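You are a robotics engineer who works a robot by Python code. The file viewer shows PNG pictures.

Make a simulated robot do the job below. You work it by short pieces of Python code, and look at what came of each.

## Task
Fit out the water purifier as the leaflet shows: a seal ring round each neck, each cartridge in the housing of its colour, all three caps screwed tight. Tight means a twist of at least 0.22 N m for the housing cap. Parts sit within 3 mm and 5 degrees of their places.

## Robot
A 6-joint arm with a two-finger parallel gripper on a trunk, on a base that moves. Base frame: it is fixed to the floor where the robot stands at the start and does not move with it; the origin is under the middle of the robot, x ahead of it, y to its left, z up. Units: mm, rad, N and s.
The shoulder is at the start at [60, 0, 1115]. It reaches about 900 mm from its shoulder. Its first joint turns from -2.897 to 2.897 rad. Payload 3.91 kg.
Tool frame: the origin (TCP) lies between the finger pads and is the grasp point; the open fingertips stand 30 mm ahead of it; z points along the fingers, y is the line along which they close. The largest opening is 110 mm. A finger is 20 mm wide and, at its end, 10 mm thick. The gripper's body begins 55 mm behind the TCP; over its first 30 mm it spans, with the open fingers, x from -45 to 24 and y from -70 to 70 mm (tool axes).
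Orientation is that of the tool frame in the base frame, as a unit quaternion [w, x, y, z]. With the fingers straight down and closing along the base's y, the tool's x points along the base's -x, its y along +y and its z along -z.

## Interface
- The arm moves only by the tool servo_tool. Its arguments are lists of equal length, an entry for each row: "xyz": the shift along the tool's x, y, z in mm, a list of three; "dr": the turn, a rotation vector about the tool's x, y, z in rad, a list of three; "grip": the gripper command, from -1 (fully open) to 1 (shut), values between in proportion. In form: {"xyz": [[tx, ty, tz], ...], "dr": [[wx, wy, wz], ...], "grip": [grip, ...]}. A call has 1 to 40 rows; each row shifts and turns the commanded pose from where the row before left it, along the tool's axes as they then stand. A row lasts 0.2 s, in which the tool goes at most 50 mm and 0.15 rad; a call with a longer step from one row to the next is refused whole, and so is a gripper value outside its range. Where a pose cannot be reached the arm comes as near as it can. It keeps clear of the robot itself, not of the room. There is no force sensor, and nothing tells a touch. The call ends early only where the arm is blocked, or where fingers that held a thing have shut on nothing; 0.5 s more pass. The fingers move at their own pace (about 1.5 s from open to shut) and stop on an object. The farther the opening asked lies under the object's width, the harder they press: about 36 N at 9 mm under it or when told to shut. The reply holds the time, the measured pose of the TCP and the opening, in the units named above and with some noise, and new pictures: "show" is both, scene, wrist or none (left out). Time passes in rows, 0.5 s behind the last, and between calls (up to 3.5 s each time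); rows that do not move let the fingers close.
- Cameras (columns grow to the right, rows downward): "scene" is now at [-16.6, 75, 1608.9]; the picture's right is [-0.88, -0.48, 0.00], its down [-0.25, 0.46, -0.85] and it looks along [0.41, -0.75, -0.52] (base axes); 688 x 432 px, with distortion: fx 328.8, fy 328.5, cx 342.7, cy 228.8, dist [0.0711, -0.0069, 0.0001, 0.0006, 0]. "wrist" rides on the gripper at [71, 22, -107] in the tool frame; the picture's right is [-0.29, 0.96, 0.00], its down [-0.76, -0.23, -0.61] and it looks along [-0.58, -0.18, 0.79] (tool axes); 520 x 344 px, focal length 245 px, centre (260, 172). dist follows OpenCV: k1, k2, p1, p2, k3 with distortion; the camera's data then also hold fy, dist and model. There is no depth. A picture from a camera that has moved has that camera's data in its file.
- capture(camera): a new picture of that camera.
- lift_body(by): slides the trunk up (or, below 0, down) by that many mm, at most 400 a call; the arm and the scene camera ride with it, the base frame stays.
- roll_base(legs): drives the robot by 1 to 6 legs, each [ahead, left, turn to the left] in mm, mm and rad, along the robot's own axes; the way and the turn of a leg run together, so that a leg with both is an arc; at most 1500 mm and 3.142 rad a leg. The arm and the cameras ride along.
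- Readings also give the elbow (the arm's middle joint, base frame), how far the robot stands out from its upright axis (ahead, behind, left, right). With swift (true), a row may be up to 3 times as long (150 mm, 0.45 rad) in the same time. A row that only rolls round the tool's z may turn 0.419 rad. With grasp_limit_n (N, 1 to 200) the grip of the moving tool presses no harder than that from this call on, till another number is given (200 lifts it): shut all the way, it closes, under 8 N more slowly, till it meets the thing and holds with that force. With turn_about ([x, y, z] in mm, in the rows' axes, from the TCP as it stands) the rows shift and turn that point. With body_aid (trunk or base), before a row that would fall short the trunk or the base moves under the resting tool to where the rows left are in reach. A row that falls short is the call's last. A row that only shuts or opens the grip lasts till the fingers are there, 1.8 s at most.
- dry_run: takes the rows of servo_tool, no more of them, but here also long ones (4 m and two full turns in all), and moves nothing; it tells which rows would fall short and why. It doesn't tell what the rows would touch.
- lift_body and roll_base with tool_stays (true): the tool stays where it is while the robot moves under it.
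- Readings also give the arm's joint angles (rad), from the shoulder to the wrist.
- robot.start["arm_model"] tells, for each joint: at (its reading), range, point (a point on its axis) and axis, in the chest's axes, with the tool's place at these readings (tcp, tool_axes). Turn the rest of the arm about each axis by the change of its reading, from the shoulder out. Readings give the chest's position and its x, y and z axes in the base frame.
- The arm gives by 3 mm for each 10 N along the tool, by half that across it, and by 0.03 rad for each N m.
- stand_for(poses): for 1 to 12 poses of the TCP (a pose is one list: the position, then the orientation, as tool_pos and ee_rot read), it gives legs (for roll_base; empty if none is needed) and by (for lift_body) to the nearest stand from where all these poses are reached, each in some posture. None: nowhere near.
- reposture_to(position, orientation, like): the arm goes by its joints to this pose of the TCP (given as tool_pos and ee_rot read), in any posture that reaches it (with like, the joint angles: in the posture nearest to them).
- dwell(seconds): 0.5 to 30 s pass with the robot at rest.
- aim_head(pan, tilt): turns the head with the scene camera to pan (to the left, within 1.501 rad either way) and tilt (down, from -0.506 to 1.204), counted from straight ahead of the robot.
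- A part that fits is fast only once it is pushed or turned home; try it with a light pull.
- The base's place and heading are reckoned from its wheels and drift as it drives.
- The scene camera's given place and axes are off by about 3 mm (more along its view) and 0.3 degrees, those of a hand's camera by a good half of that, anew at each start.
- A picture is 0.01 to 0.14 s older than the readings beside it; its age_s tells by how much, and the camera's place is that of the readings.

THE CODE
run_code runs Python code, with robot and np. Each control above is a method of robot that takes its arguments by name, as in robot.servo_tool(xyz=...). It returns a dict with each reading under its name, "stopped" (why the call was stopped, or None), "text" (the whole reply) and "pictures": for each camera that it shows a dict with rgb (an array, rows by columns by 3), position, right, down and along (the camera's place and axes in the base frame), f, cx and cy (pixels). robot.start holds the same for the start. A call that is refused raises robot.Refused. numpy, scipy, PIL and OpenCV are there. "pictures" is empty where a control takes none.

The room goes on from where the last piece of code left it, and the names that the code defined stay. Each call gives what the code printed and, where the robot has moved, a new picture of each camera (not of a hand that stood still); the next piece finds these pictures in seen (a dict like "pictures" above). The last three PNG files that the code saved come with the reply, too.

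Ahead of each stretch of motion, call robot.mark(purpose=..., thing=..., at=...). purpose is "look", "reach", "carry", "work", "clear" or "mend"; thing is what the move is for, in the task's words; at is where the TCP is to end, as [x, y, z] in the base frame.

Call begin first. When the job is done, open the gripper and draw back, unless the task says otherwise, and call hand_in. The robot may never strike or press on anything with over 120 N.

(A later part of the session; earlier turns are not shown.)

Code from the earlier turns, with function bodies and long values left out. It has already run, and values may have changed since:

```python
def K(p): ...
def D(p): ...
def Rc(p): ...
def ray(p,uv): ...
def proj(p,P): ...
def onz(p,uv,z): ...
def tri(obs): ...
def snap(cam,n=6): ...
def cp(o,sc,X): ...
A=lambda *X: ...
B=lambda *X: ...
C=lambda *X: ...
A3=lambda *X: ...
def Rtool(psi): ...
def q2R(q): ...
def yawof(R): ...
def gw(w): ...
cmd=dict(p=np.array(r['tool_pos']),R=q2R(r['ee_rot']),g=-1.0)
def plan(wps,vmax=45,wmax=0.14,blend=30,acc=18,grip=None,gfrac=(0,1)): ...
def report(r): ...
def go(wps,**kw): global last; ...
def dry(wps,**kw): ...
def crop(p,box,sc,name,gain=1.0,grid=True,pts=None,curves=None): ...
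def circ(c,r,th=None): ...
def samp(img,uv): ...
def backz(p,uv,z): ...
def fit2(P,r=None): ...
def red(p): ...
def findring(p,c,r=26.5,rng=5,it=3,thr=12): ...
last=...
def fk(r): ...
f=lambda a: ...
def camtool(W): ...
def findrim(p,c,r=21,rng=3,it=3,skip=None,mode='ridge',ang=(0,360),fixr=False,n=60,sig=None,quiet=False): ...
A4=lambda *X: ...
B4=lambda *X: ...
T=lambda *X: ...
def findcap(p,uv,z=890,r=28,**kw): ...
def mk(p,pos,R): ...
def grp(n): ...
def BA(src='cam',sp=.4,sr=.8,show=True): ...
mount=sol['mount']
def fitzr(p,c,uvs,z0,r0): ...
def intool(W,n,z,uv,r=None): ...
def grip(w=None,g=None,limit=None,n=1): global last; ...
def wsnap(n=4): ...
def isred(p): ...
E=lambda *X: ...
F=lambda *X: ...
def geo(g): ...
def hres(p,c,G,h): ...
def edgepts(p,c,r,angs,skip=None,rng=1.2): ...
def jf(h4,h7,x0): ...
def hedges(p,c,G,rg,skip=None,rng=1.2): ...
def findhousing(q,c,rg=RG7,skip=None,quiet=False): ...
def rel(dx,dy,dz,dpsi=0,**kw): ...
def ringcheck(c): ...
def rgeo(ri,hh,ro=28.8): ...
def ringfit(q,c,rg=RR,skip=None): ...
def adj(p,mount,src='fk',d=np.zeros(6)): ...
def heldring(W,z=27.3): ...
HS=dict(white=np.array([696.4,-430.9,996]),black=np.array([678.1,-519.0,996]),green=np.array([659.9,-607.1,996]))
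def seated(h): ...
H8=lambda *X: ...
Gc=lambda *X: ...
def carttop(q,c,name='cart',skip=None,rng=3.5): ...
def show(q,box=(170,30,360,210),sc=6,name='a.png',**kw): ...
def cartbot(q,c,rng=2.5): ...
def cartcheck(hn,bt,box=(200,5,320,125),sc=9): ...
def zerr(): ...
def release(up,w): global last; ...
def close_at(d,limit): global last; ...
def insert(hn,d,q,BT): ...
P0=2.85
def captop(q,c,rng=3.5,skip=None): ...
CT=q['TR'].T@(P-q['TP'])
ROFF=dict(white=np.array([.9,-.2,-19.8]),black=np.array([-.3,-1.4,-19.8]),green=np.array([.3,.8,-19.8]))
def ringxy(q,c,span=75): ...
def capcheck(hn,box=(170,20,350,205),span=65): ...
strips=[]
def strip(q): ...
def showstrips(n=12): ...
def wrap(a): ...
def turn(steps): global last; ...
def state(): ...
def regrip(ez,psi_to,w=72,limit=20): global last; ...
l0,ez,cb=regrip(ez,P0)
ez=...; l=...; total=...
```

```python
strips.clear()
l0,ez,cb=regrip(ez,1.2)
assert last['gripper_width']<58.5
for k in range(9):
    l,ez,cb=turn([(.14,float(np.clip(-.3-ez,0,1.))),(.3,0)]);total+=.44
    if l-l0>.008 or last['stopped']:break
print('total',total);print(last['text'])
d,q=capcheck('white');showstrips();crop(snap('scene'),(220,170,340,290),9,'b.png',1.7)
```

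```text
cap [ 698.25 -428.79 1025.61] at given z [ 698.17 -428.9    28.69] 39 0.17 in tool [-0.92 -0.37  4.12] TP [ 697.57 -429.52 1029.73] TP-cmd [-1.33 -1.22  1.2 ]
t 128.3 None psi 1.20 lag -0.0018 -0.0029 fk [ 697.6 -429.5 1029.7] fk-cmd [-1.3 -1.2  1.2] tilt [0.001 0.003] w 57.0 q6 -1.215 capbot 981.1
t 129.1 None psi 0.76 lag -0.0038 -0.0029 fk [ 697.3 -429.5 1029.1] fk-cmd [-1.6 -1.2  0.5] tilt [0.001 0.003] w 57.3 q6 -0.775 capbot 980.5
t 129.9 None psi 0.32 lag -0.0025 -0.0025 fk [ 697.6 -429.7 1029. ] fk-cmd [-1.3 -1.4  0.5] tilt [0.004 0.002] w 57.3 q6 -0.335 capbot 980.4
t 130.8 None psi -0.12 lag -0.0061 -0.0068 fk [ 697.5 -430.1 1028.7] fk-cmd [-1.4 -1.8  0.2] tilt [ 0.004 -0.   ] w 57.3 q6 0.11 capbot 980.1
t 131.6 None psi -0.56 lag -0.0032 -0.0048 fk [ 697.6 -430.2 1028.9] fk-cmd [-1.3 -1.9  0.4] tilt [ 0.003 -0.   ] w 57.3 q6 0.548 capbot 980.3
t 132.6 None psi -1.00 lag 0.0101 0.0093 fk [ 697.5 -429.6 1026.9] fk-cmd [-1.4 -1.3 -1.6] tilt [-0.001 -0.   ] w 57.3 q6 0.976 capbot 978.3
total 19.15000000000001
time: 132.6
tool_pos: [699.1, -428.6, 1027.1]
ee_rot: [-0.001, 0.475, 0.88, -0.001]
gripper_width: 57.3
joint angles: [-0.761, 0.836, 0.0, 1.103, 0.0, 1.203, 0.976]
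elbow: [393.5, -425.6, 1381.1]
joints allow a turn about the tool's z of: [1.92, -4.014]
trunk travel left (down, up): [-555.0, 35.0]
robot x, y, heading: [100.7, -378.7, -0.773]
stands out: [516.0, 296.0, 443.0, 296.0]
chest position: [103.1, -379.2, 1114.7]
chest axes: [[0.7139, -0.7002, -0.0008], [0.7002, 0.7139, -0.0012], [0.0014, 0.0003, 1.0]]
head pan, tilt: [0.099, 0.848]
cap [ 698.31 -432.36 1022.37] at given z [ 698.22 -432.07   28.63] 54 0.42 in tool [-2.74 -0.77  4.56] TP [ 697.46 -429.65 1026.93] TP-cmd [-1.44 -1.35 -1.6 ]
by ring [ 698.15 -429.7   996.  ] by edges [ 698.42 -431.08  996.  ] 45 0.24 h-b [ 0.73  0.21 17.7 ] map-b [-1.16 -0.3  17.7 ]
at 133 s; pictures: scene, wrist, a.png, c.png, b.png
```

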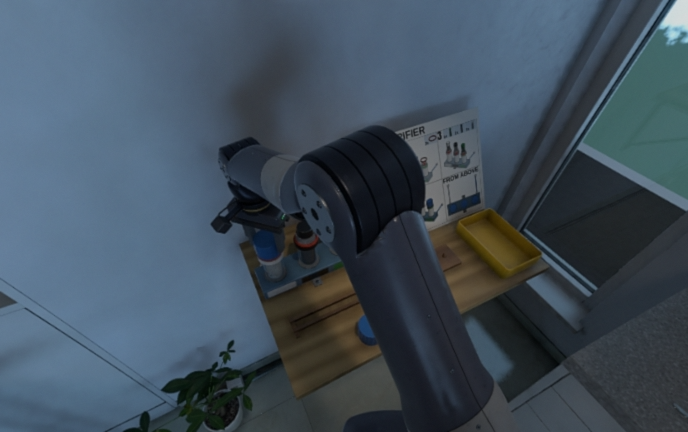

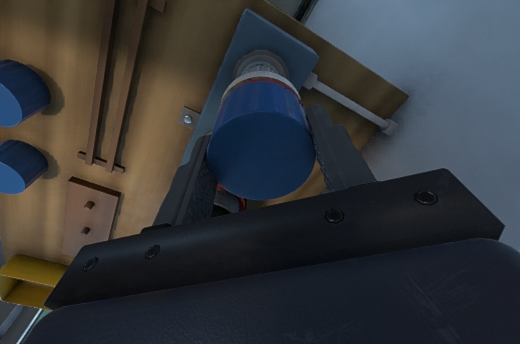

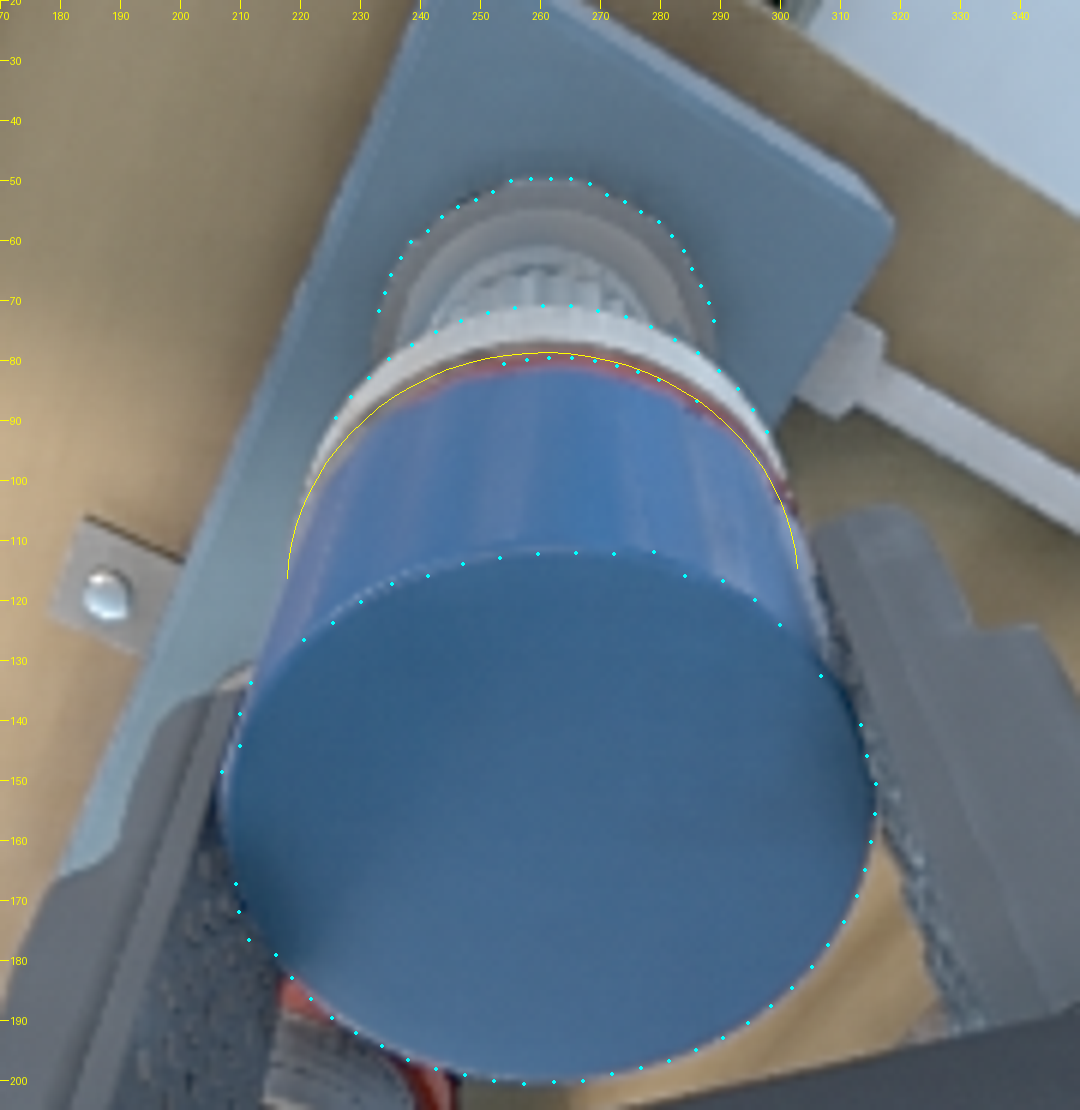

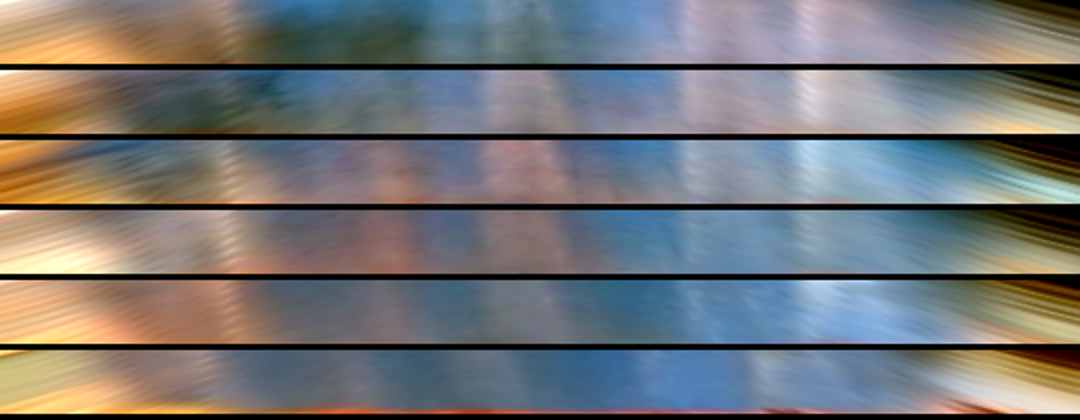

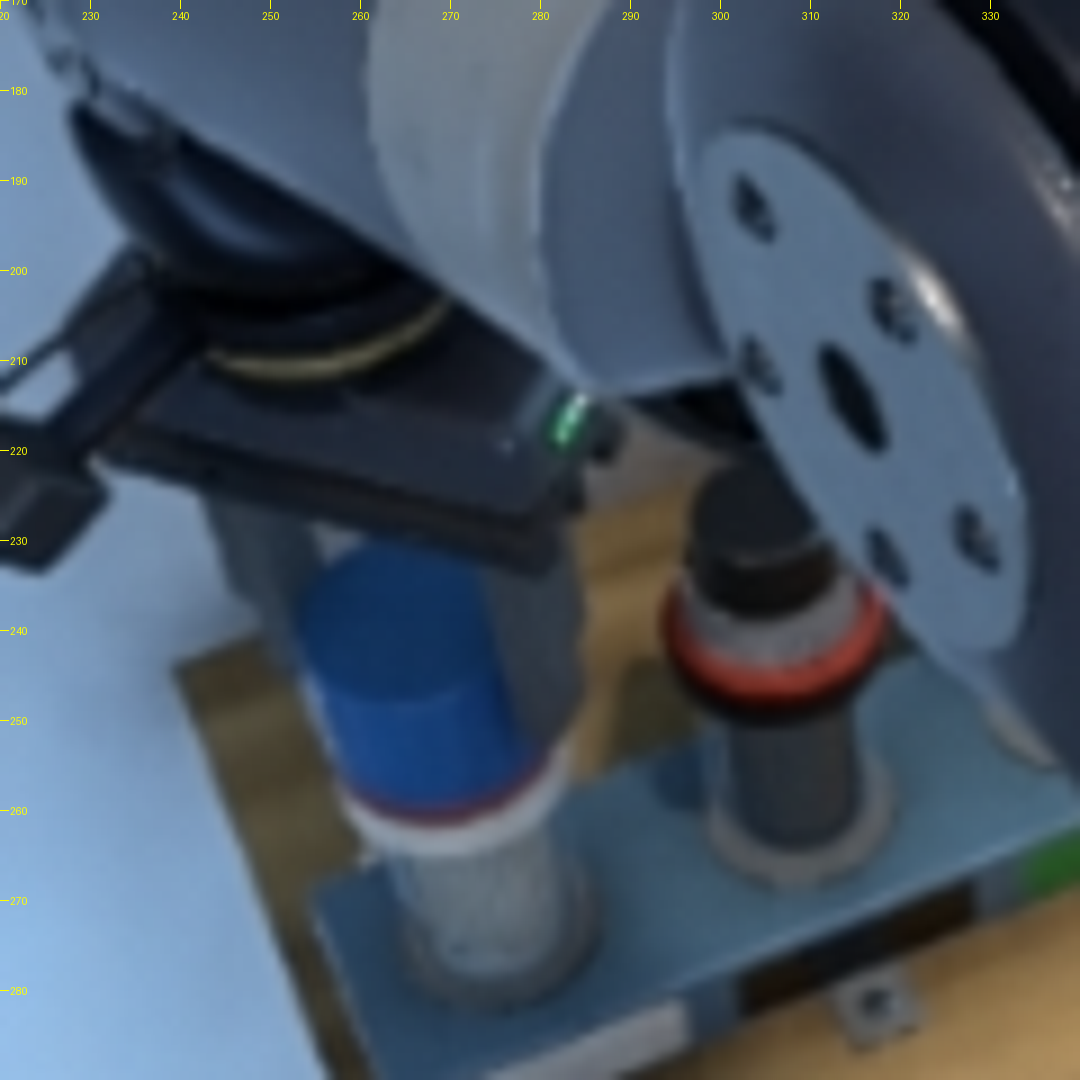

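```python
strips.clear();CT[:]=[-2.5,-.6,4.2];state()
l,ez,cb=turn([(.1,0)])
print('twist Nm',(l+.004)/.03)
d,q=capcheck('white');showstrips()
```

```text
t 132.6 None psi -1.00 lag 0.0101 0.0093 fk [ 697.5 -429.6 1026.9] fk-cmd [-1.4 -1.3 -1.6] tilt [-0.001 -0.   ] w 57.3 q6 0.976 capbot 978.2
t 133.3 None psi -1.10 lag 0.0089 0.0096 fk [ 697.8 -429.2 1027.7] fk-cmd [-1.1 -0.9 -0.8] tilt [-0.003  0.002] w 57.1 q6 1.075 capbot 979.0
twist Nm 0.44046669783863723
cap [ 698.22 -431.44 1023.04] at given z [ 698.15 -431.12   28.63] 53 0.3 in tool [-2.22 -0.65  4.67] TP [ 697.79 -429.17 1027.71] TP-cmd [-1.11 -0.87 -0.82]
by ring [ 698.32 -429.04  996.  ] by edges [ 698.45 -430.42  996.  ] 45 0.2 h-b [ 0.17  1.89 16.99] map-b [-1.82  0.72 16.99]
at 133 s; pictures: scene, wrist, a.png, c.png
```

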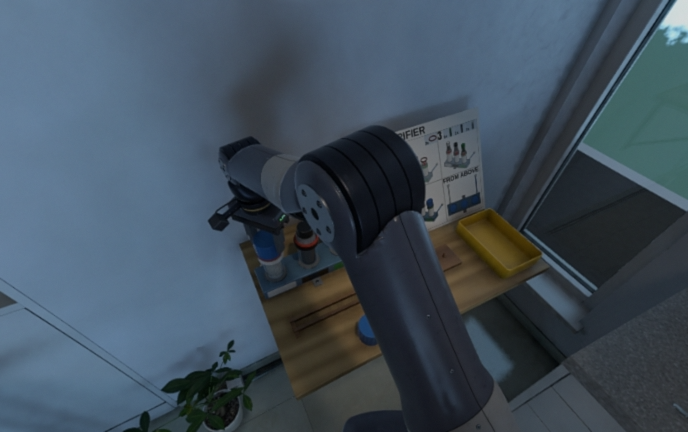

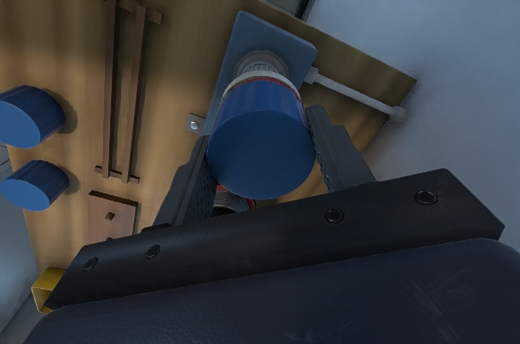

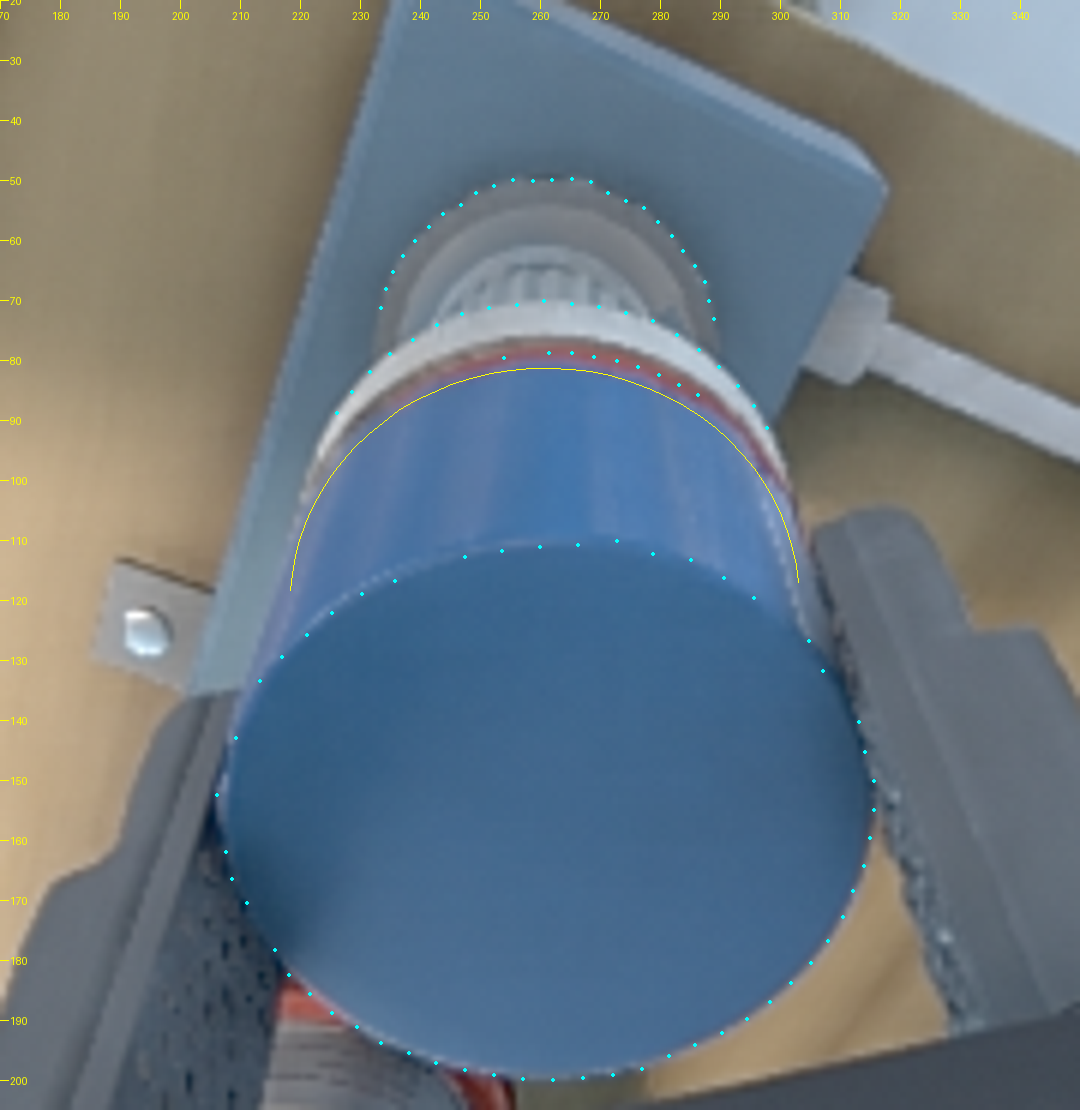

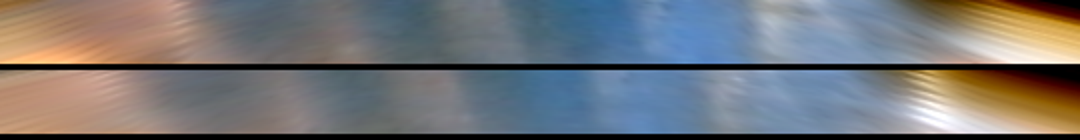

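```python
robot.mark(purpose="clear",thing="first housing cap",at=[697,-430,1085])
r=grip(w=82);assert r['gripper_width']>70
state()
robot.mark(purpose="reach",thing="second housing cap",at=[440,-525,896])
P1_=1.37;p=cmd['p'].copy();ps=cmd['psi']
go([(p[0],p[1],1092,ps+.1),(442.5,-523.5,1040,P1_-.3),(442.5,-523.5,938,P1_)],blend=[26,50],wmax=.147)
W=wsnap();q=adj(W,mount);P,uv=captop(q,(440.5,-524.5,892.3))
show(q,(0,0,520,344),3,pts=uv);crop(snap('scene'),(220,180,440,400),5,'b.png',1.7)
```

```text
t 134.0 stop None pos [699.1, -429.5, 1028.3] err [ 0.2  -1.2  -0.23] roterr [ 0.002  0.003 -0.001] w 81.7 q [-0.761, 0.838, 0.0, 1.094, 0.002, 1.213, 1.086] chest [103.3, -379.0, 1114.7]
t 134.0 None psi -1.10 lag -0.0011 -0.0014 fk [ 698.6 -429.1 1028.5] fk-cmd [-0.3 -0.8 -0. ] tilt [-0.004  0.002] w 81.7 q6 1.086 capbot 979.8
t 138.4 stop None pos [440.0, -521.5, 936.6] err [-2.5  2.  -1.4] roterr [ 0.002  0.007 -0.006] w 81.7 q [-0.445, 0.538, 0.0, 2.049, 0.002, 0.559, -1.695] chest [102.7, -379.3, 1114.7]
cap [ 442.04 -523.39  892.29] at given z [ 442.04 -523.39   28.75] 50 0.15 in tool [ 0.44 -3.31 44.06] TP [ 439.09 -522.42  936.38] TP-cmd [-3.41  1.08 -1.62]
at 138 s; pictures: scene, wrist, a.png, b.png
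```

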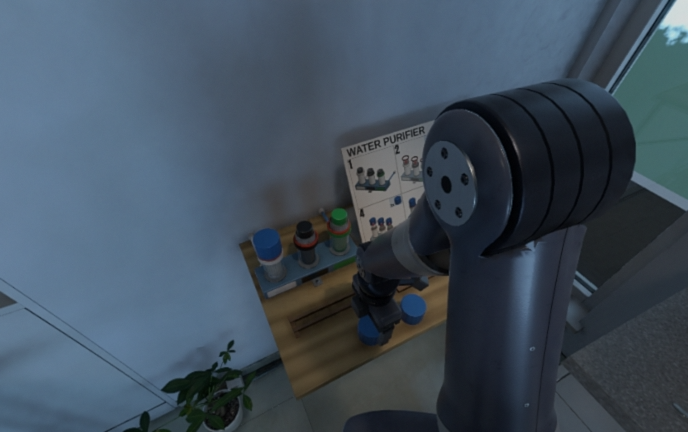

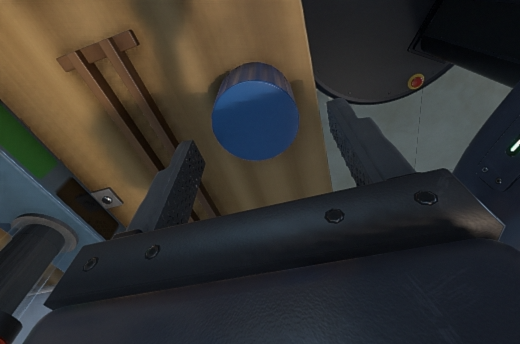

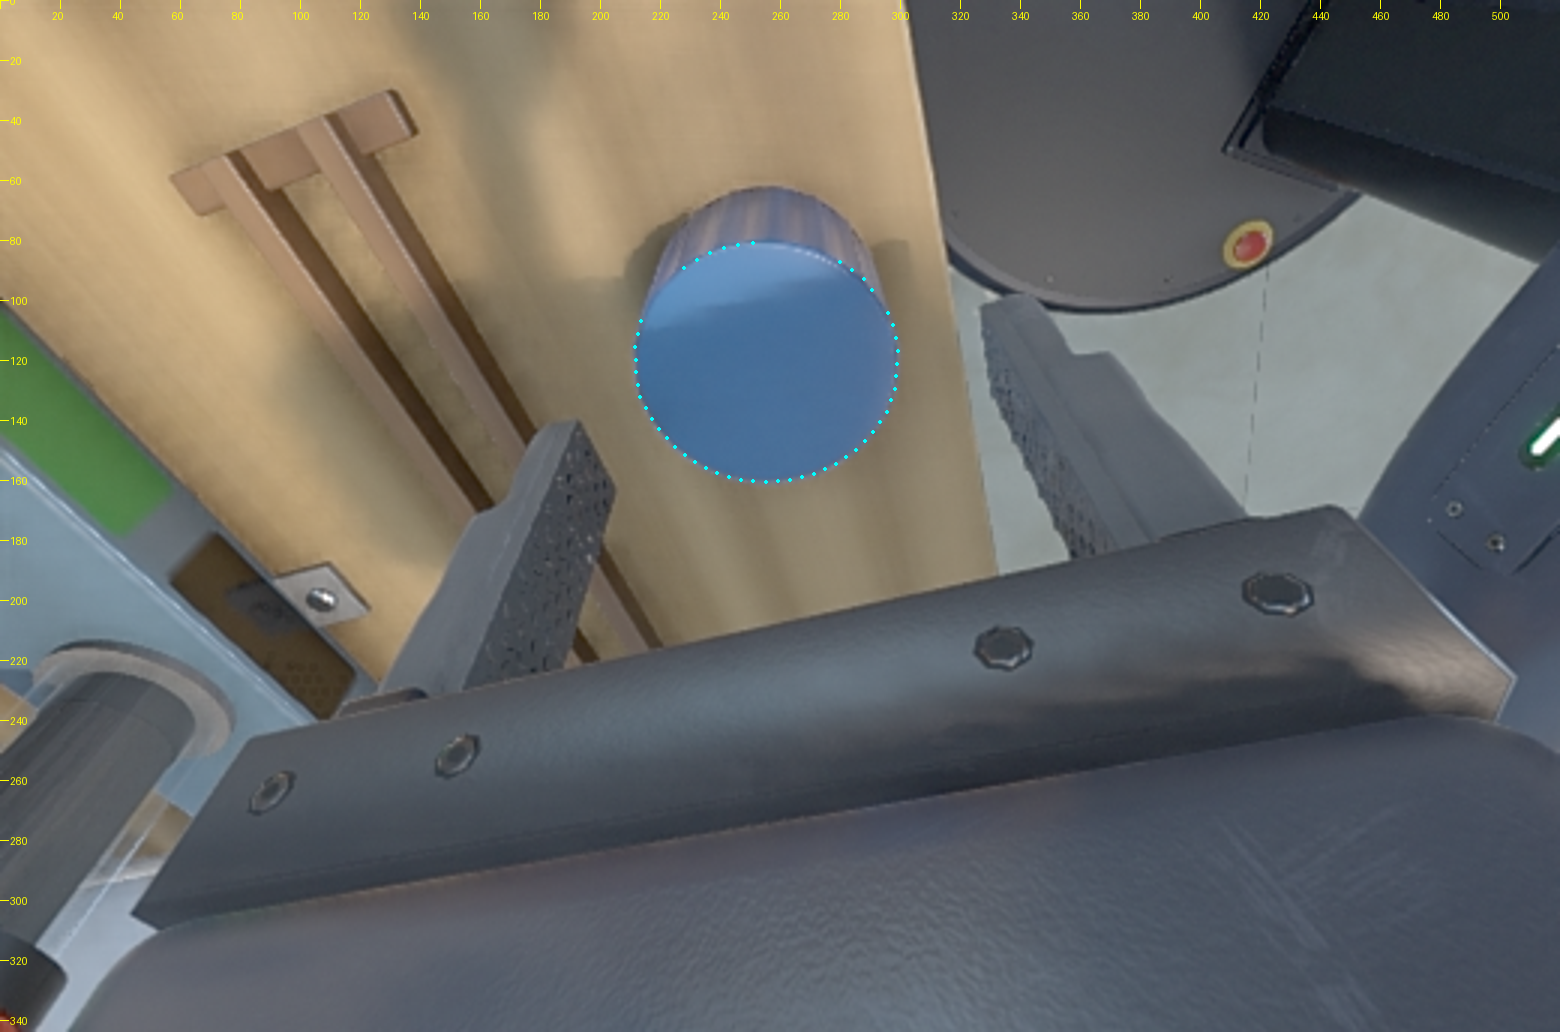

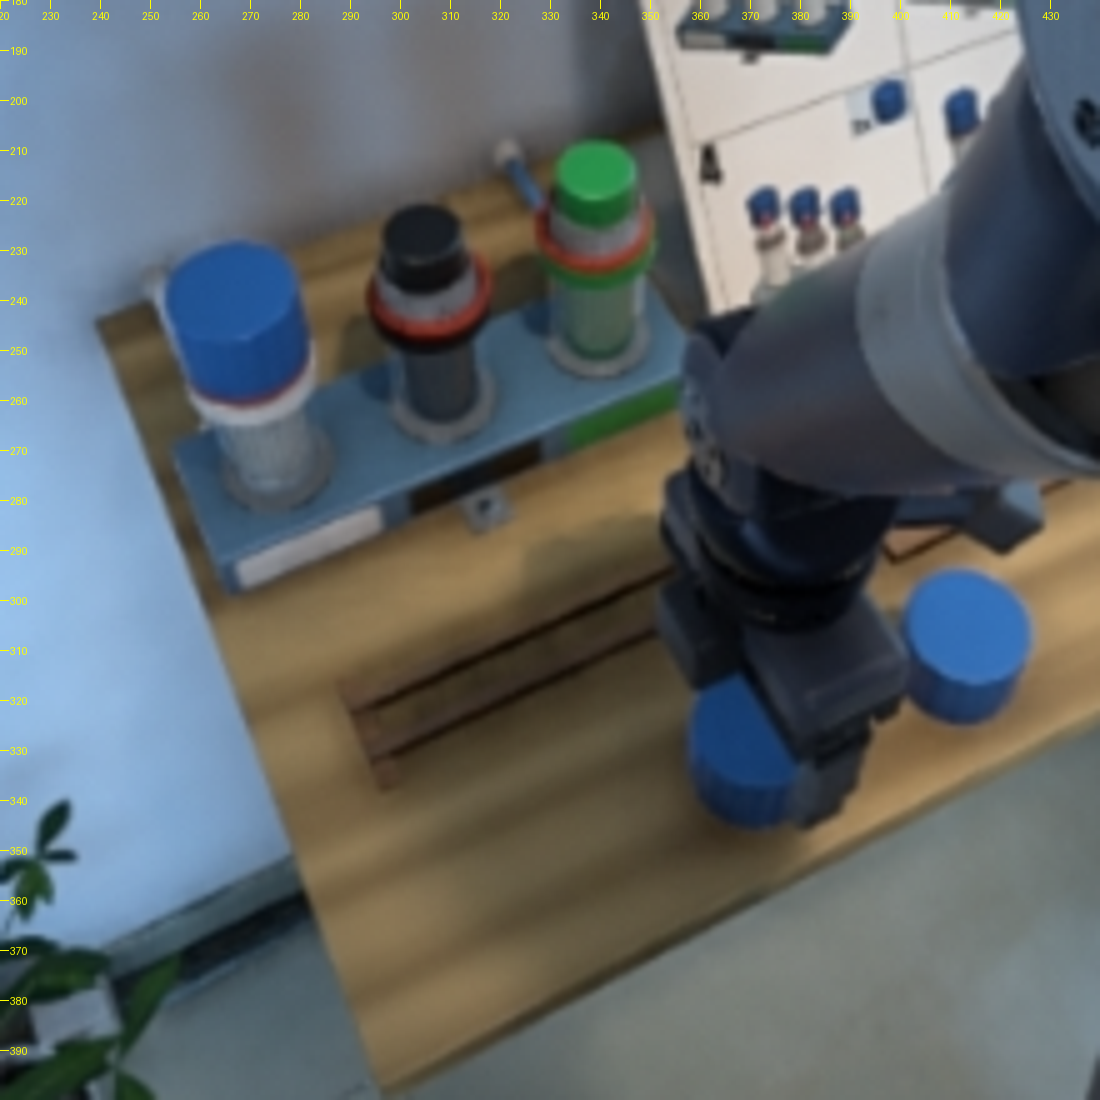

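```python
def pickcap(P):
    W=wsnap();q=adj(W,mount);P,uv=captop(q,P)
    t=q['TR'].T@(P-q['TP']);assert np.hypot(*t[:2])<6 and len(uv)>30
    dd=q['TR']@(t-[-.3,-.4,4.3])*.8
    r=close_at(dd,20);assert 53<r['gripper_width']<61
    W=wsnap();q=adj(W,mount);P,uv=captop(q,P,rng=2.5);CT[:]=q['TR'].T@(P-q['TP'])
    show(q,(150,50,380,230),5,'c.png',pts=uv)
rel(2.6,-1.3,-40,vmax=20,acc=9,grip=gw(74),gfrac=(.8,1))
pickcap(P)
robot.mark(purpose="carry",thing="second housing cap onto the black housing",at=[679,-519,1037])
p=cmd['p'].copy();t=HS['black']+[1.5,.5,0]
go([(p[0],p[1],1104,P1_),(t[0],t[1],1100,P1_),(t[0],t[1],1074,P1_)],blend=[95,16])
d,q=capcheck('black');crop(snap('scene'),(220,150,400,310),7,'b.png',1.7)
```

```text
t 139.8 stop None pos [442.1, -524.0, 898.8] err [-3.   0.8  0.8] roterr [-0.001  0.002 -0.005] w 73.6 q [-0.443, 0.66, 0.0, 2.042, -0.003, 0.442, -1.696] chest [102.7, -379.3, 1114.7]
cap [ 442.03 -522.89  891.3 ] at given z [ 441.73 -523.48   28.49] 50 0.23 in tool [-1.7   0.36  7.69] TP [ 442.06 -524.62  898.99] TP-cmd [-3.04  0.18  0.99]
t 141.1 stop None pos [442.1, -522.3, 896.5] err [-2.624  1.282  1.21 ] roterr [-0.004  0.007 -0.003] w 56.7 q [-0.45, 0.668, 0.0, 2.042, -0.009, 0.436, -1.686] chest [102.7, -379.3, 1114.7]
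cap [ 442.25 -522.68  891.7 ] at given z [ 442.37 -522.44   28.86] 43 0.18 in tool [-0.22 -0.1   4.77] TP [ 442.13 -522.86  896.47] TP-cmd [-2.6   0.72  1.18]
t 144.1 stop None pos [680.3, -518.5, 1073.4] err [-0.6  0.3 -0.6] roterr [ 0.     0.    -0.005] w 56.7 q [-0.593, 0.759, 0.0, 1.091, -0.002, 1.292, -1.548] chest [103.2, -379.3, 1114.7]
cap [ 679.58 -520.67 1068.04] at given z [ 679.56 -520.71   28.73] 44 0.29 in tool [-0.11 -0.21  4.83] TP [ 679.35 -520.72 1072.88] TP-cmd [-1.55 -1.92 -1.12]
by ring [ 680.12 -516.74  995.3 ] by edges [ 679.68 -517.55  995.3 ] 39 0.19 h-b [  0.45   3.52 -28.31] map-b [ -0.05   1.36 -28.31]
at 144 s; pictures: scene, wrist, c.png, a.png, b.png
```

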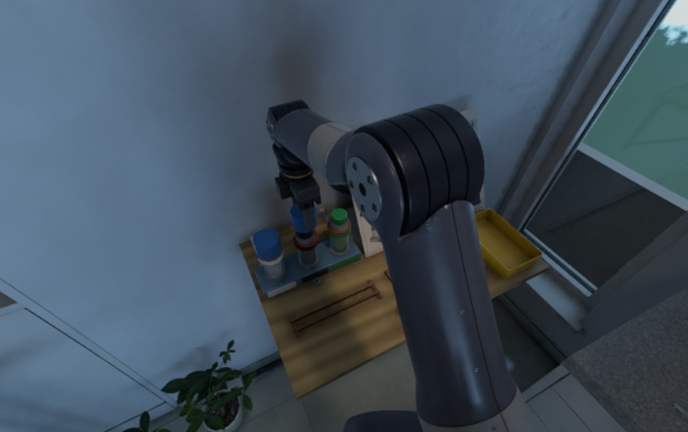

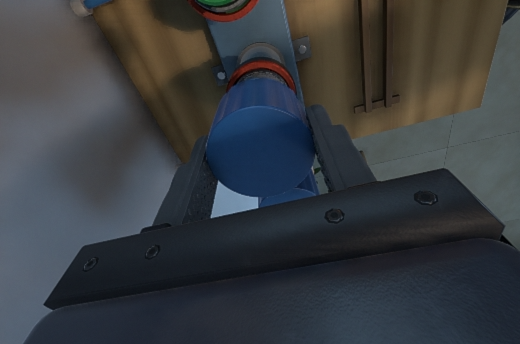

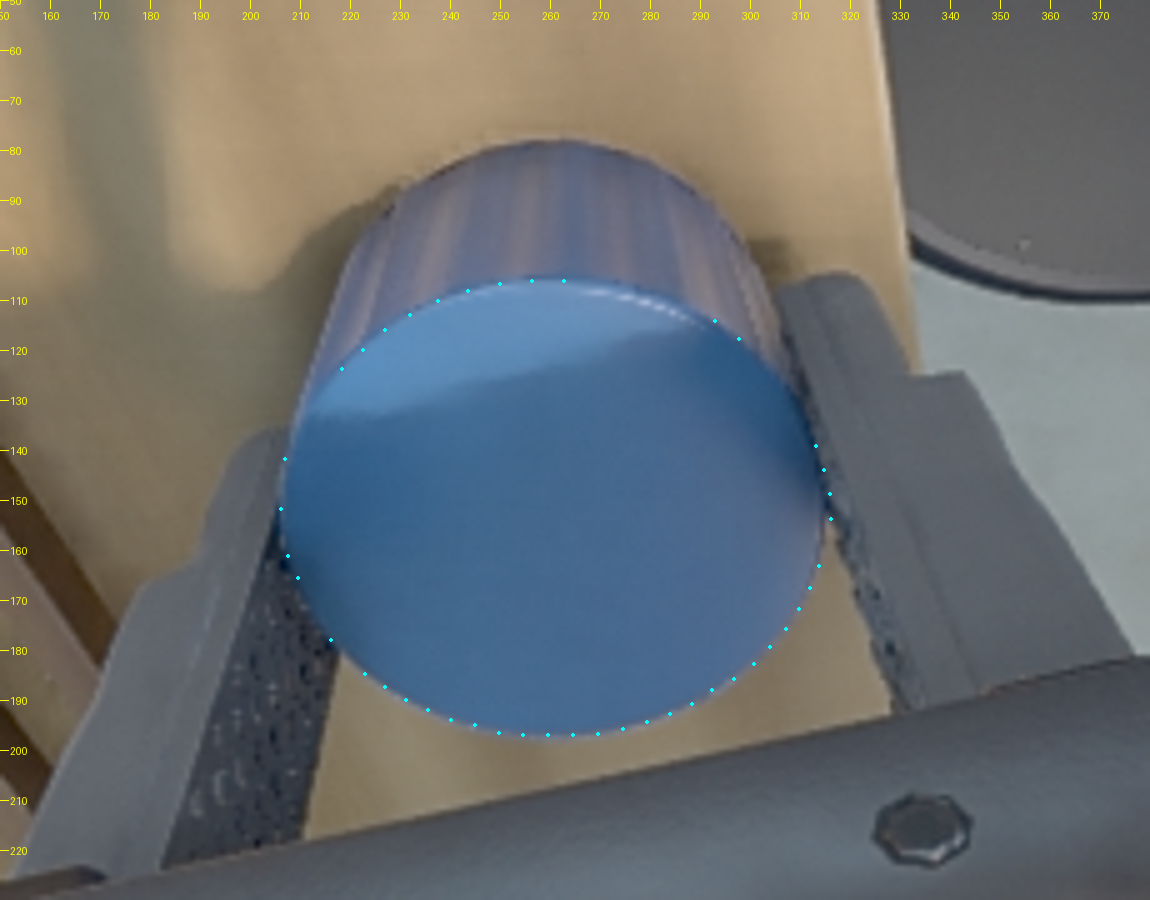

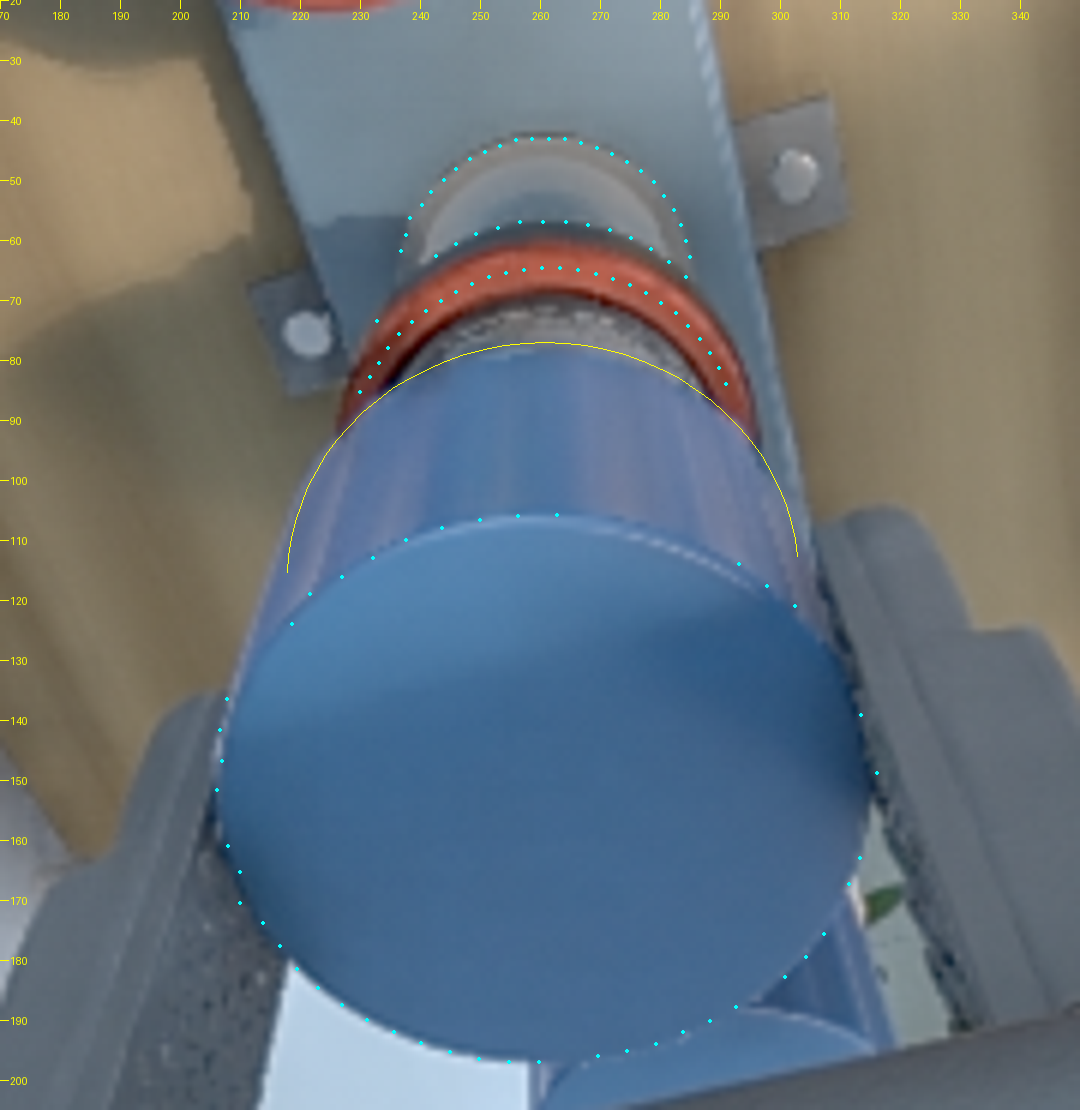

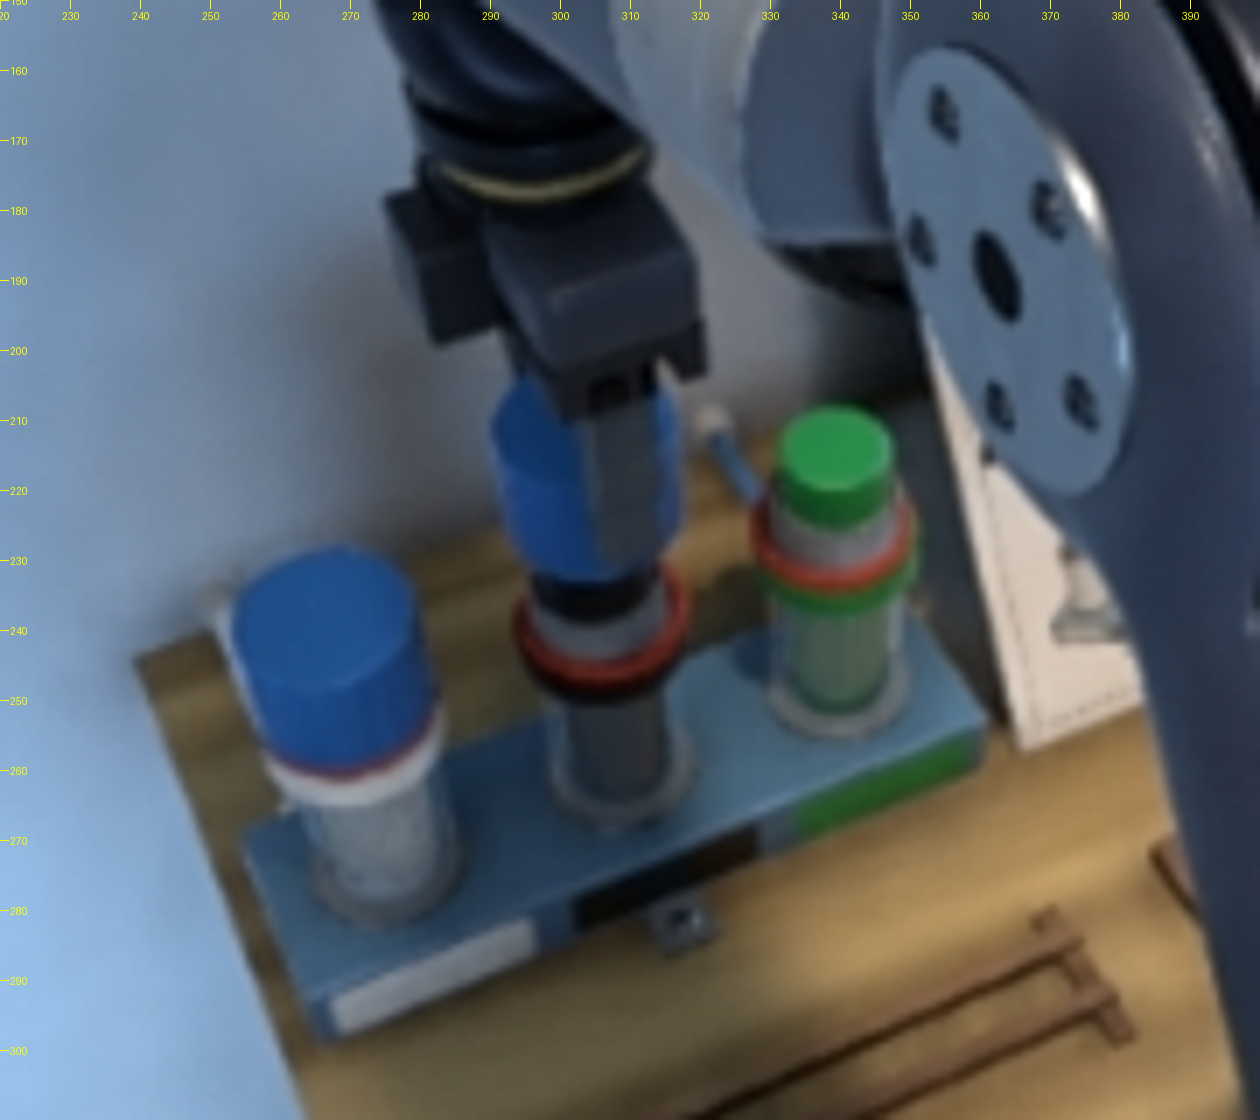

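```python
ROFF['black']=np.array([0,-.8,-20.])
def setcap(hn,d):
    rel(d[0]*.75,d[1]*.75,d[2]+3.2,vmax=10,acc=6)
    d,q=capcheck(hn);assert np.hypot(*d[:2])<1.9
    e0=zerr()
    rel(d[0]*.6,d[1]*.6,d[2]-7.5-2.8,vmax=4,acc=4)
    strips.clear();l,ez,cb=state();print('pressed',ez-e0,'below neck top',HS[hn][2]-cb)
    d,q=capcheck(hn);return l,ez,cb,e0
l0,ez,cb0,e0=setcap('black',np.array([.3,3.1,-28.3]))
crop(snap('scene'),(240,160,380,280),8,'b.png',1.7)
```

```text
t 145.3 stop None pos [679.9, -515.6, 1048.9] err [-1.225  0.875  0.   ] roterr [-0.001  0.002 -0.005] w 56.7 q [-0.599, 0.787, 0.0, 1.121, -0.002, 1.234, -1.543] chest [103.3, -379.3, 1114.7]
cap [ 680.32 -517.62 1044.05] at given z [ 680.47 -517.32   28.88] 44 0.3 in tool [ 0.05 -0.01  4.27] TP [ 680.33 -517.56 1048.32] TP-cmd [-0.8  -1.08 -0.58]
by ring [ 679.94 -517.43  995.3 ] by edges [ 679.63 -517.27  995.3 ] 40 0.28 h-b [-0.54  0.09 -3.75] map-b [-0.92 -1.86 -3.75]
   fk [ 680.33 -517.56 1048.32] fk-cmd [-0.8  -1.08 -0.58]
t 146.4 stop None pos [680.0, -517.4, 1037.0] err [-0.801 -0.976  2.153] roterr [ 0.001 -0.002 -0.005] w 56.8 q [-0.597, 0.798, 0.0, 1.14, 0.0, 1.201, -1.546] chest [103.5, -379.0, 1114.8]
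t 146.4 None psi 1.37 lag -0.0046 -0.0026 fk [ 679.7 -517.7 1036.6] fk-cmd [-1.1 -1.3  1.7] tilt [ 0.002 -0.001] w 56.8 q6 -1.546 capbot 987.3
pressed 2.292465124800401 below neck top 8.00710605926929
cap [ 679.89 -517.51 1032.13] at given z [ 679.99 -517.31   28.84] 48 0.29 in tool [-0.23 -0.1   4.43] TP [ 679.73 -517.72 1036.56] TP-cmd [-1.07 -1.29  1.71]
by ring [ 679.36 -517.73  995.3 ] by edges [ 680.03 -517.    995.3 ] 44 0.19 h-b [-0.32  0.14  8.01] map-b [-0.61 -1.79  8.01]
at 146 s; pictures: scene, wrist, a.png, b.png
```

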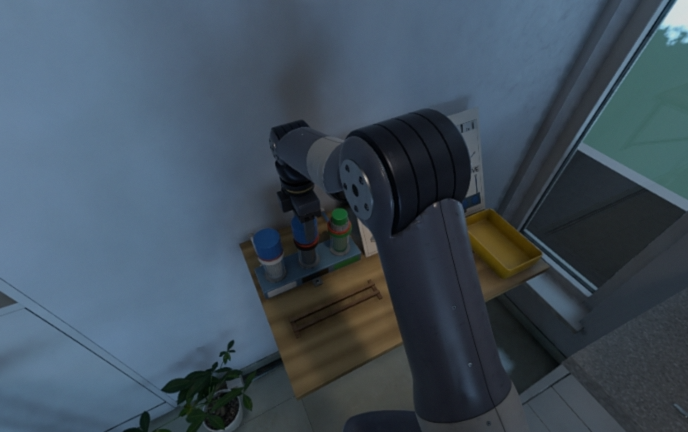

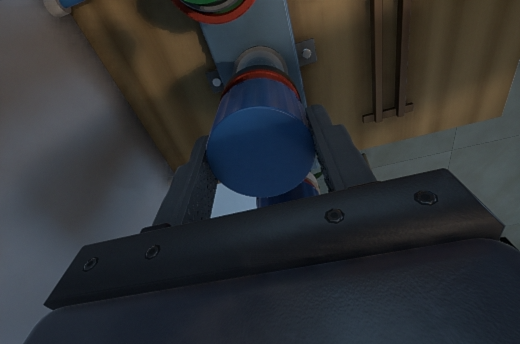

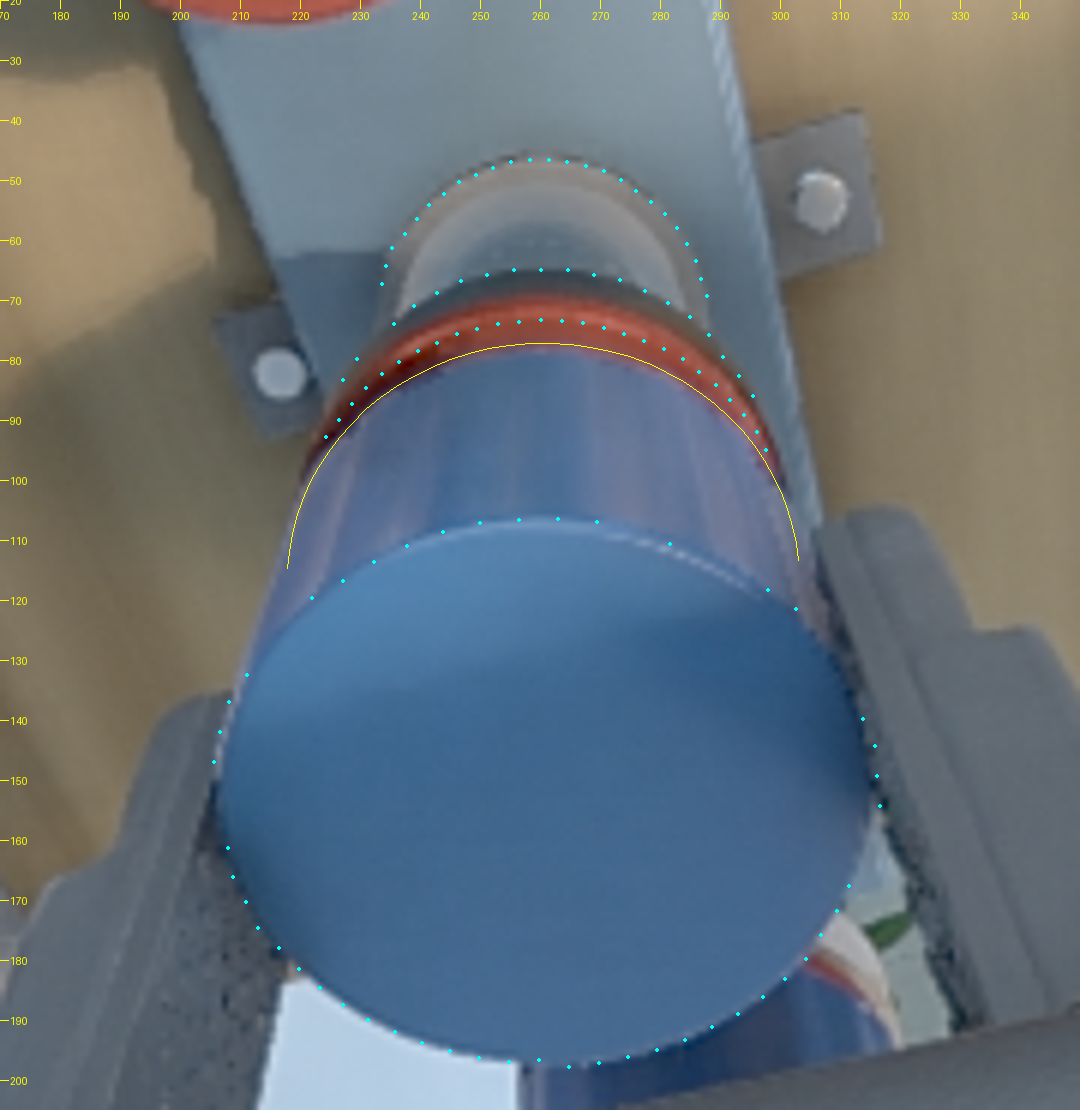

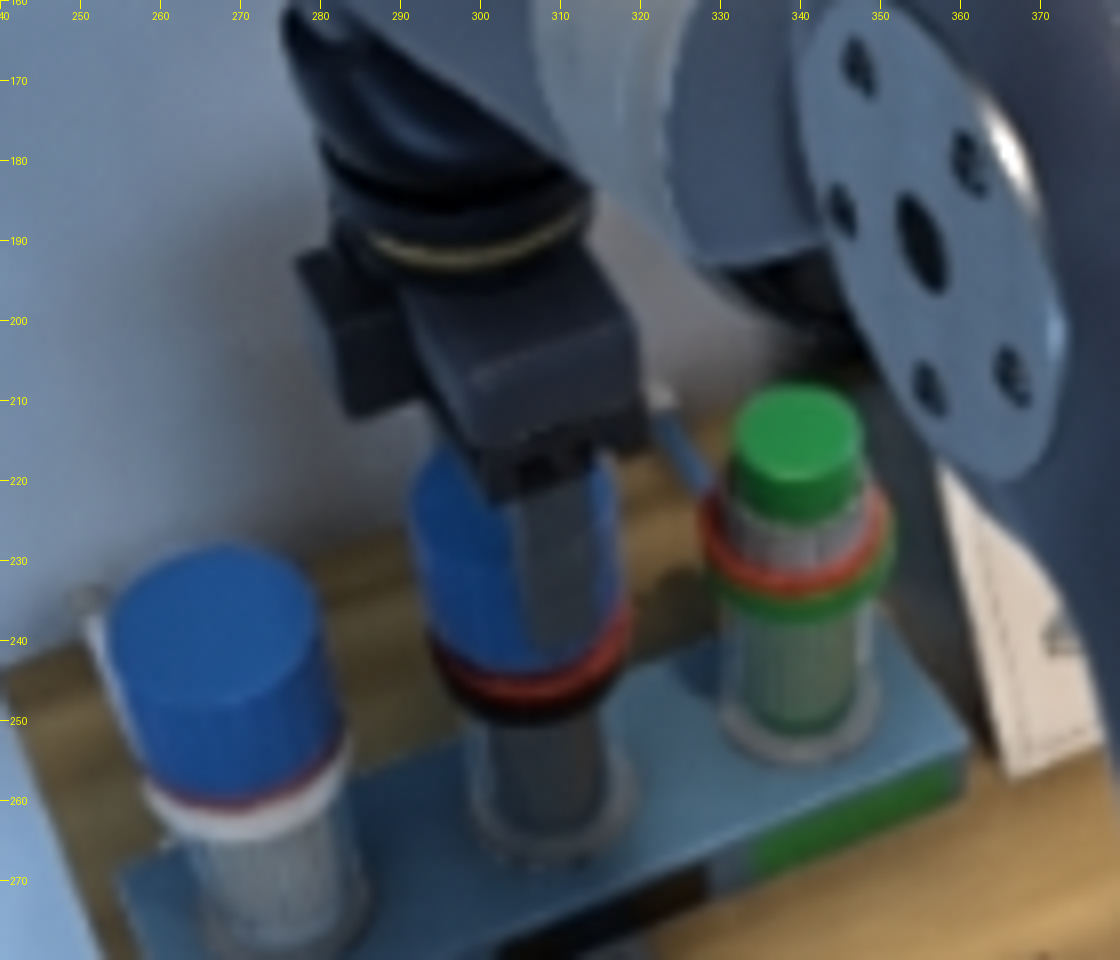

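```python
def stroke(ang,ez,eztarget):
    down=max(0,ang*.53+eztarget-ez)
    n=int(np.ceil((ang-.42)/.4/2));a=(ang-.42)/(2*n)
    return turn([(.14,down*.45)]+[(a,0)]*n+[(.14,down*.35)]+[(a,0)]*n+[(.14,down*.2)])
robot.mark(purpose="work",thing="second housing cap, screw tight",at=[679.5,-518,1027])
l,ez,cb=stroke(cmd['psi']+2.95,ez,1.2);total=4.32
assert not last['stopped'] and l-l0<.008 and cb0-cb>1.0,(l,cb)
for k in range(2):
    l0,ez,cb1=regrip(ez,2.65);assert last['gripper_width']<58.5
    l,ez,cb=stroke(5.6,ez,.6);total+=5.6
    assert not last['stopped'] and l-l0<.008 and cb1-cb>1.5,(l,cb)
d,q=capcheck('black');showstrips();crop(snap('scene'),(240,160,380,280),8,'b.png',1.7)
```

```text
t 149.6 None psi -2.95 lag -0.0074 -0.0064 fk [ 678.8 -518.7 1035.1] fk-cmd [-2.  -2.3  2. ] tilt [-0.     0.002] w 57.1 q6 2.775 capbot 985.8
cap [ 678.79 -517.68 1029.88] at given z [ 679.22 -518.1    28.51] 49 0.24 in tool [ 0.07 -0.33  5.68] TP [ 678.57 -517.93 1035.55] TP-cmd [-2.23 -1.5  -0.3 ]
t 154.5 None psi 2.65 lag -0.0056 -0.0059 fk [ 678.6 -517.9 1035.6] fk-cmd [-2.2 -1.5 -0.3] tilt [-0.002 -0.002] w 57.5 q6 -2.822 capbot 985.4
t 158.3 None psi -2.95 lag -0.0094 -0.0076 fk [ 678.8 -518.7 1033.9] fk-cmd [-2.  -2.2  1.9] tilt [ 0.002 -0.003] w 56.9 q6 2.78 capbot 983.7
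cap [ 679.22 -516.91 1027.5 ] at given z [ 680.12 -517.79   28.25] 47 0.24 in tool [ 0.08 -0.51  7.6 ] TP [ 678.92 -517.33 1035.1 ] TP-cmd [-1.88 -0.91  0.41]
t 163.1 None psi 2.65 lag 0.0007 0.0009 fk [ 678.9 -517.3 1035.1] fk-cmd [-1.9 -0.9  0.4] tilt [-0.    -0.002] w 57.4 q6 -2.827 capbot 983.0
t 166.9 None psi -2.95 lag -0.0034 -0.0030 fk [ 678.7 -518.4 1032.4] fk-cmd [-2.1 -2.   0.9] tilt [ 0.002 -0.002] w 57.1 q6 2.775 capbot 980.3
cap [ 678.89 -518.29 1025.02] at given z [ 678.75 -518.28   28.81] 45 0.16 in tool [ 0.22 -0.14  7.39] TP [ 678.7  -518.45 1032.41] TP-cmd [-2.1  -2.02  0.87]
by ring [ 680.43 -518.42  995.3 ] by edges [ 678.48 -518.51  995.3 ] 42 0.21 h-b [ 0.78 -0.42 15.  ] map-b [ 0.72 -1.26 15.  ]
at 167 s; pictures: scene, wrist, a.png, c.png, b.png
```

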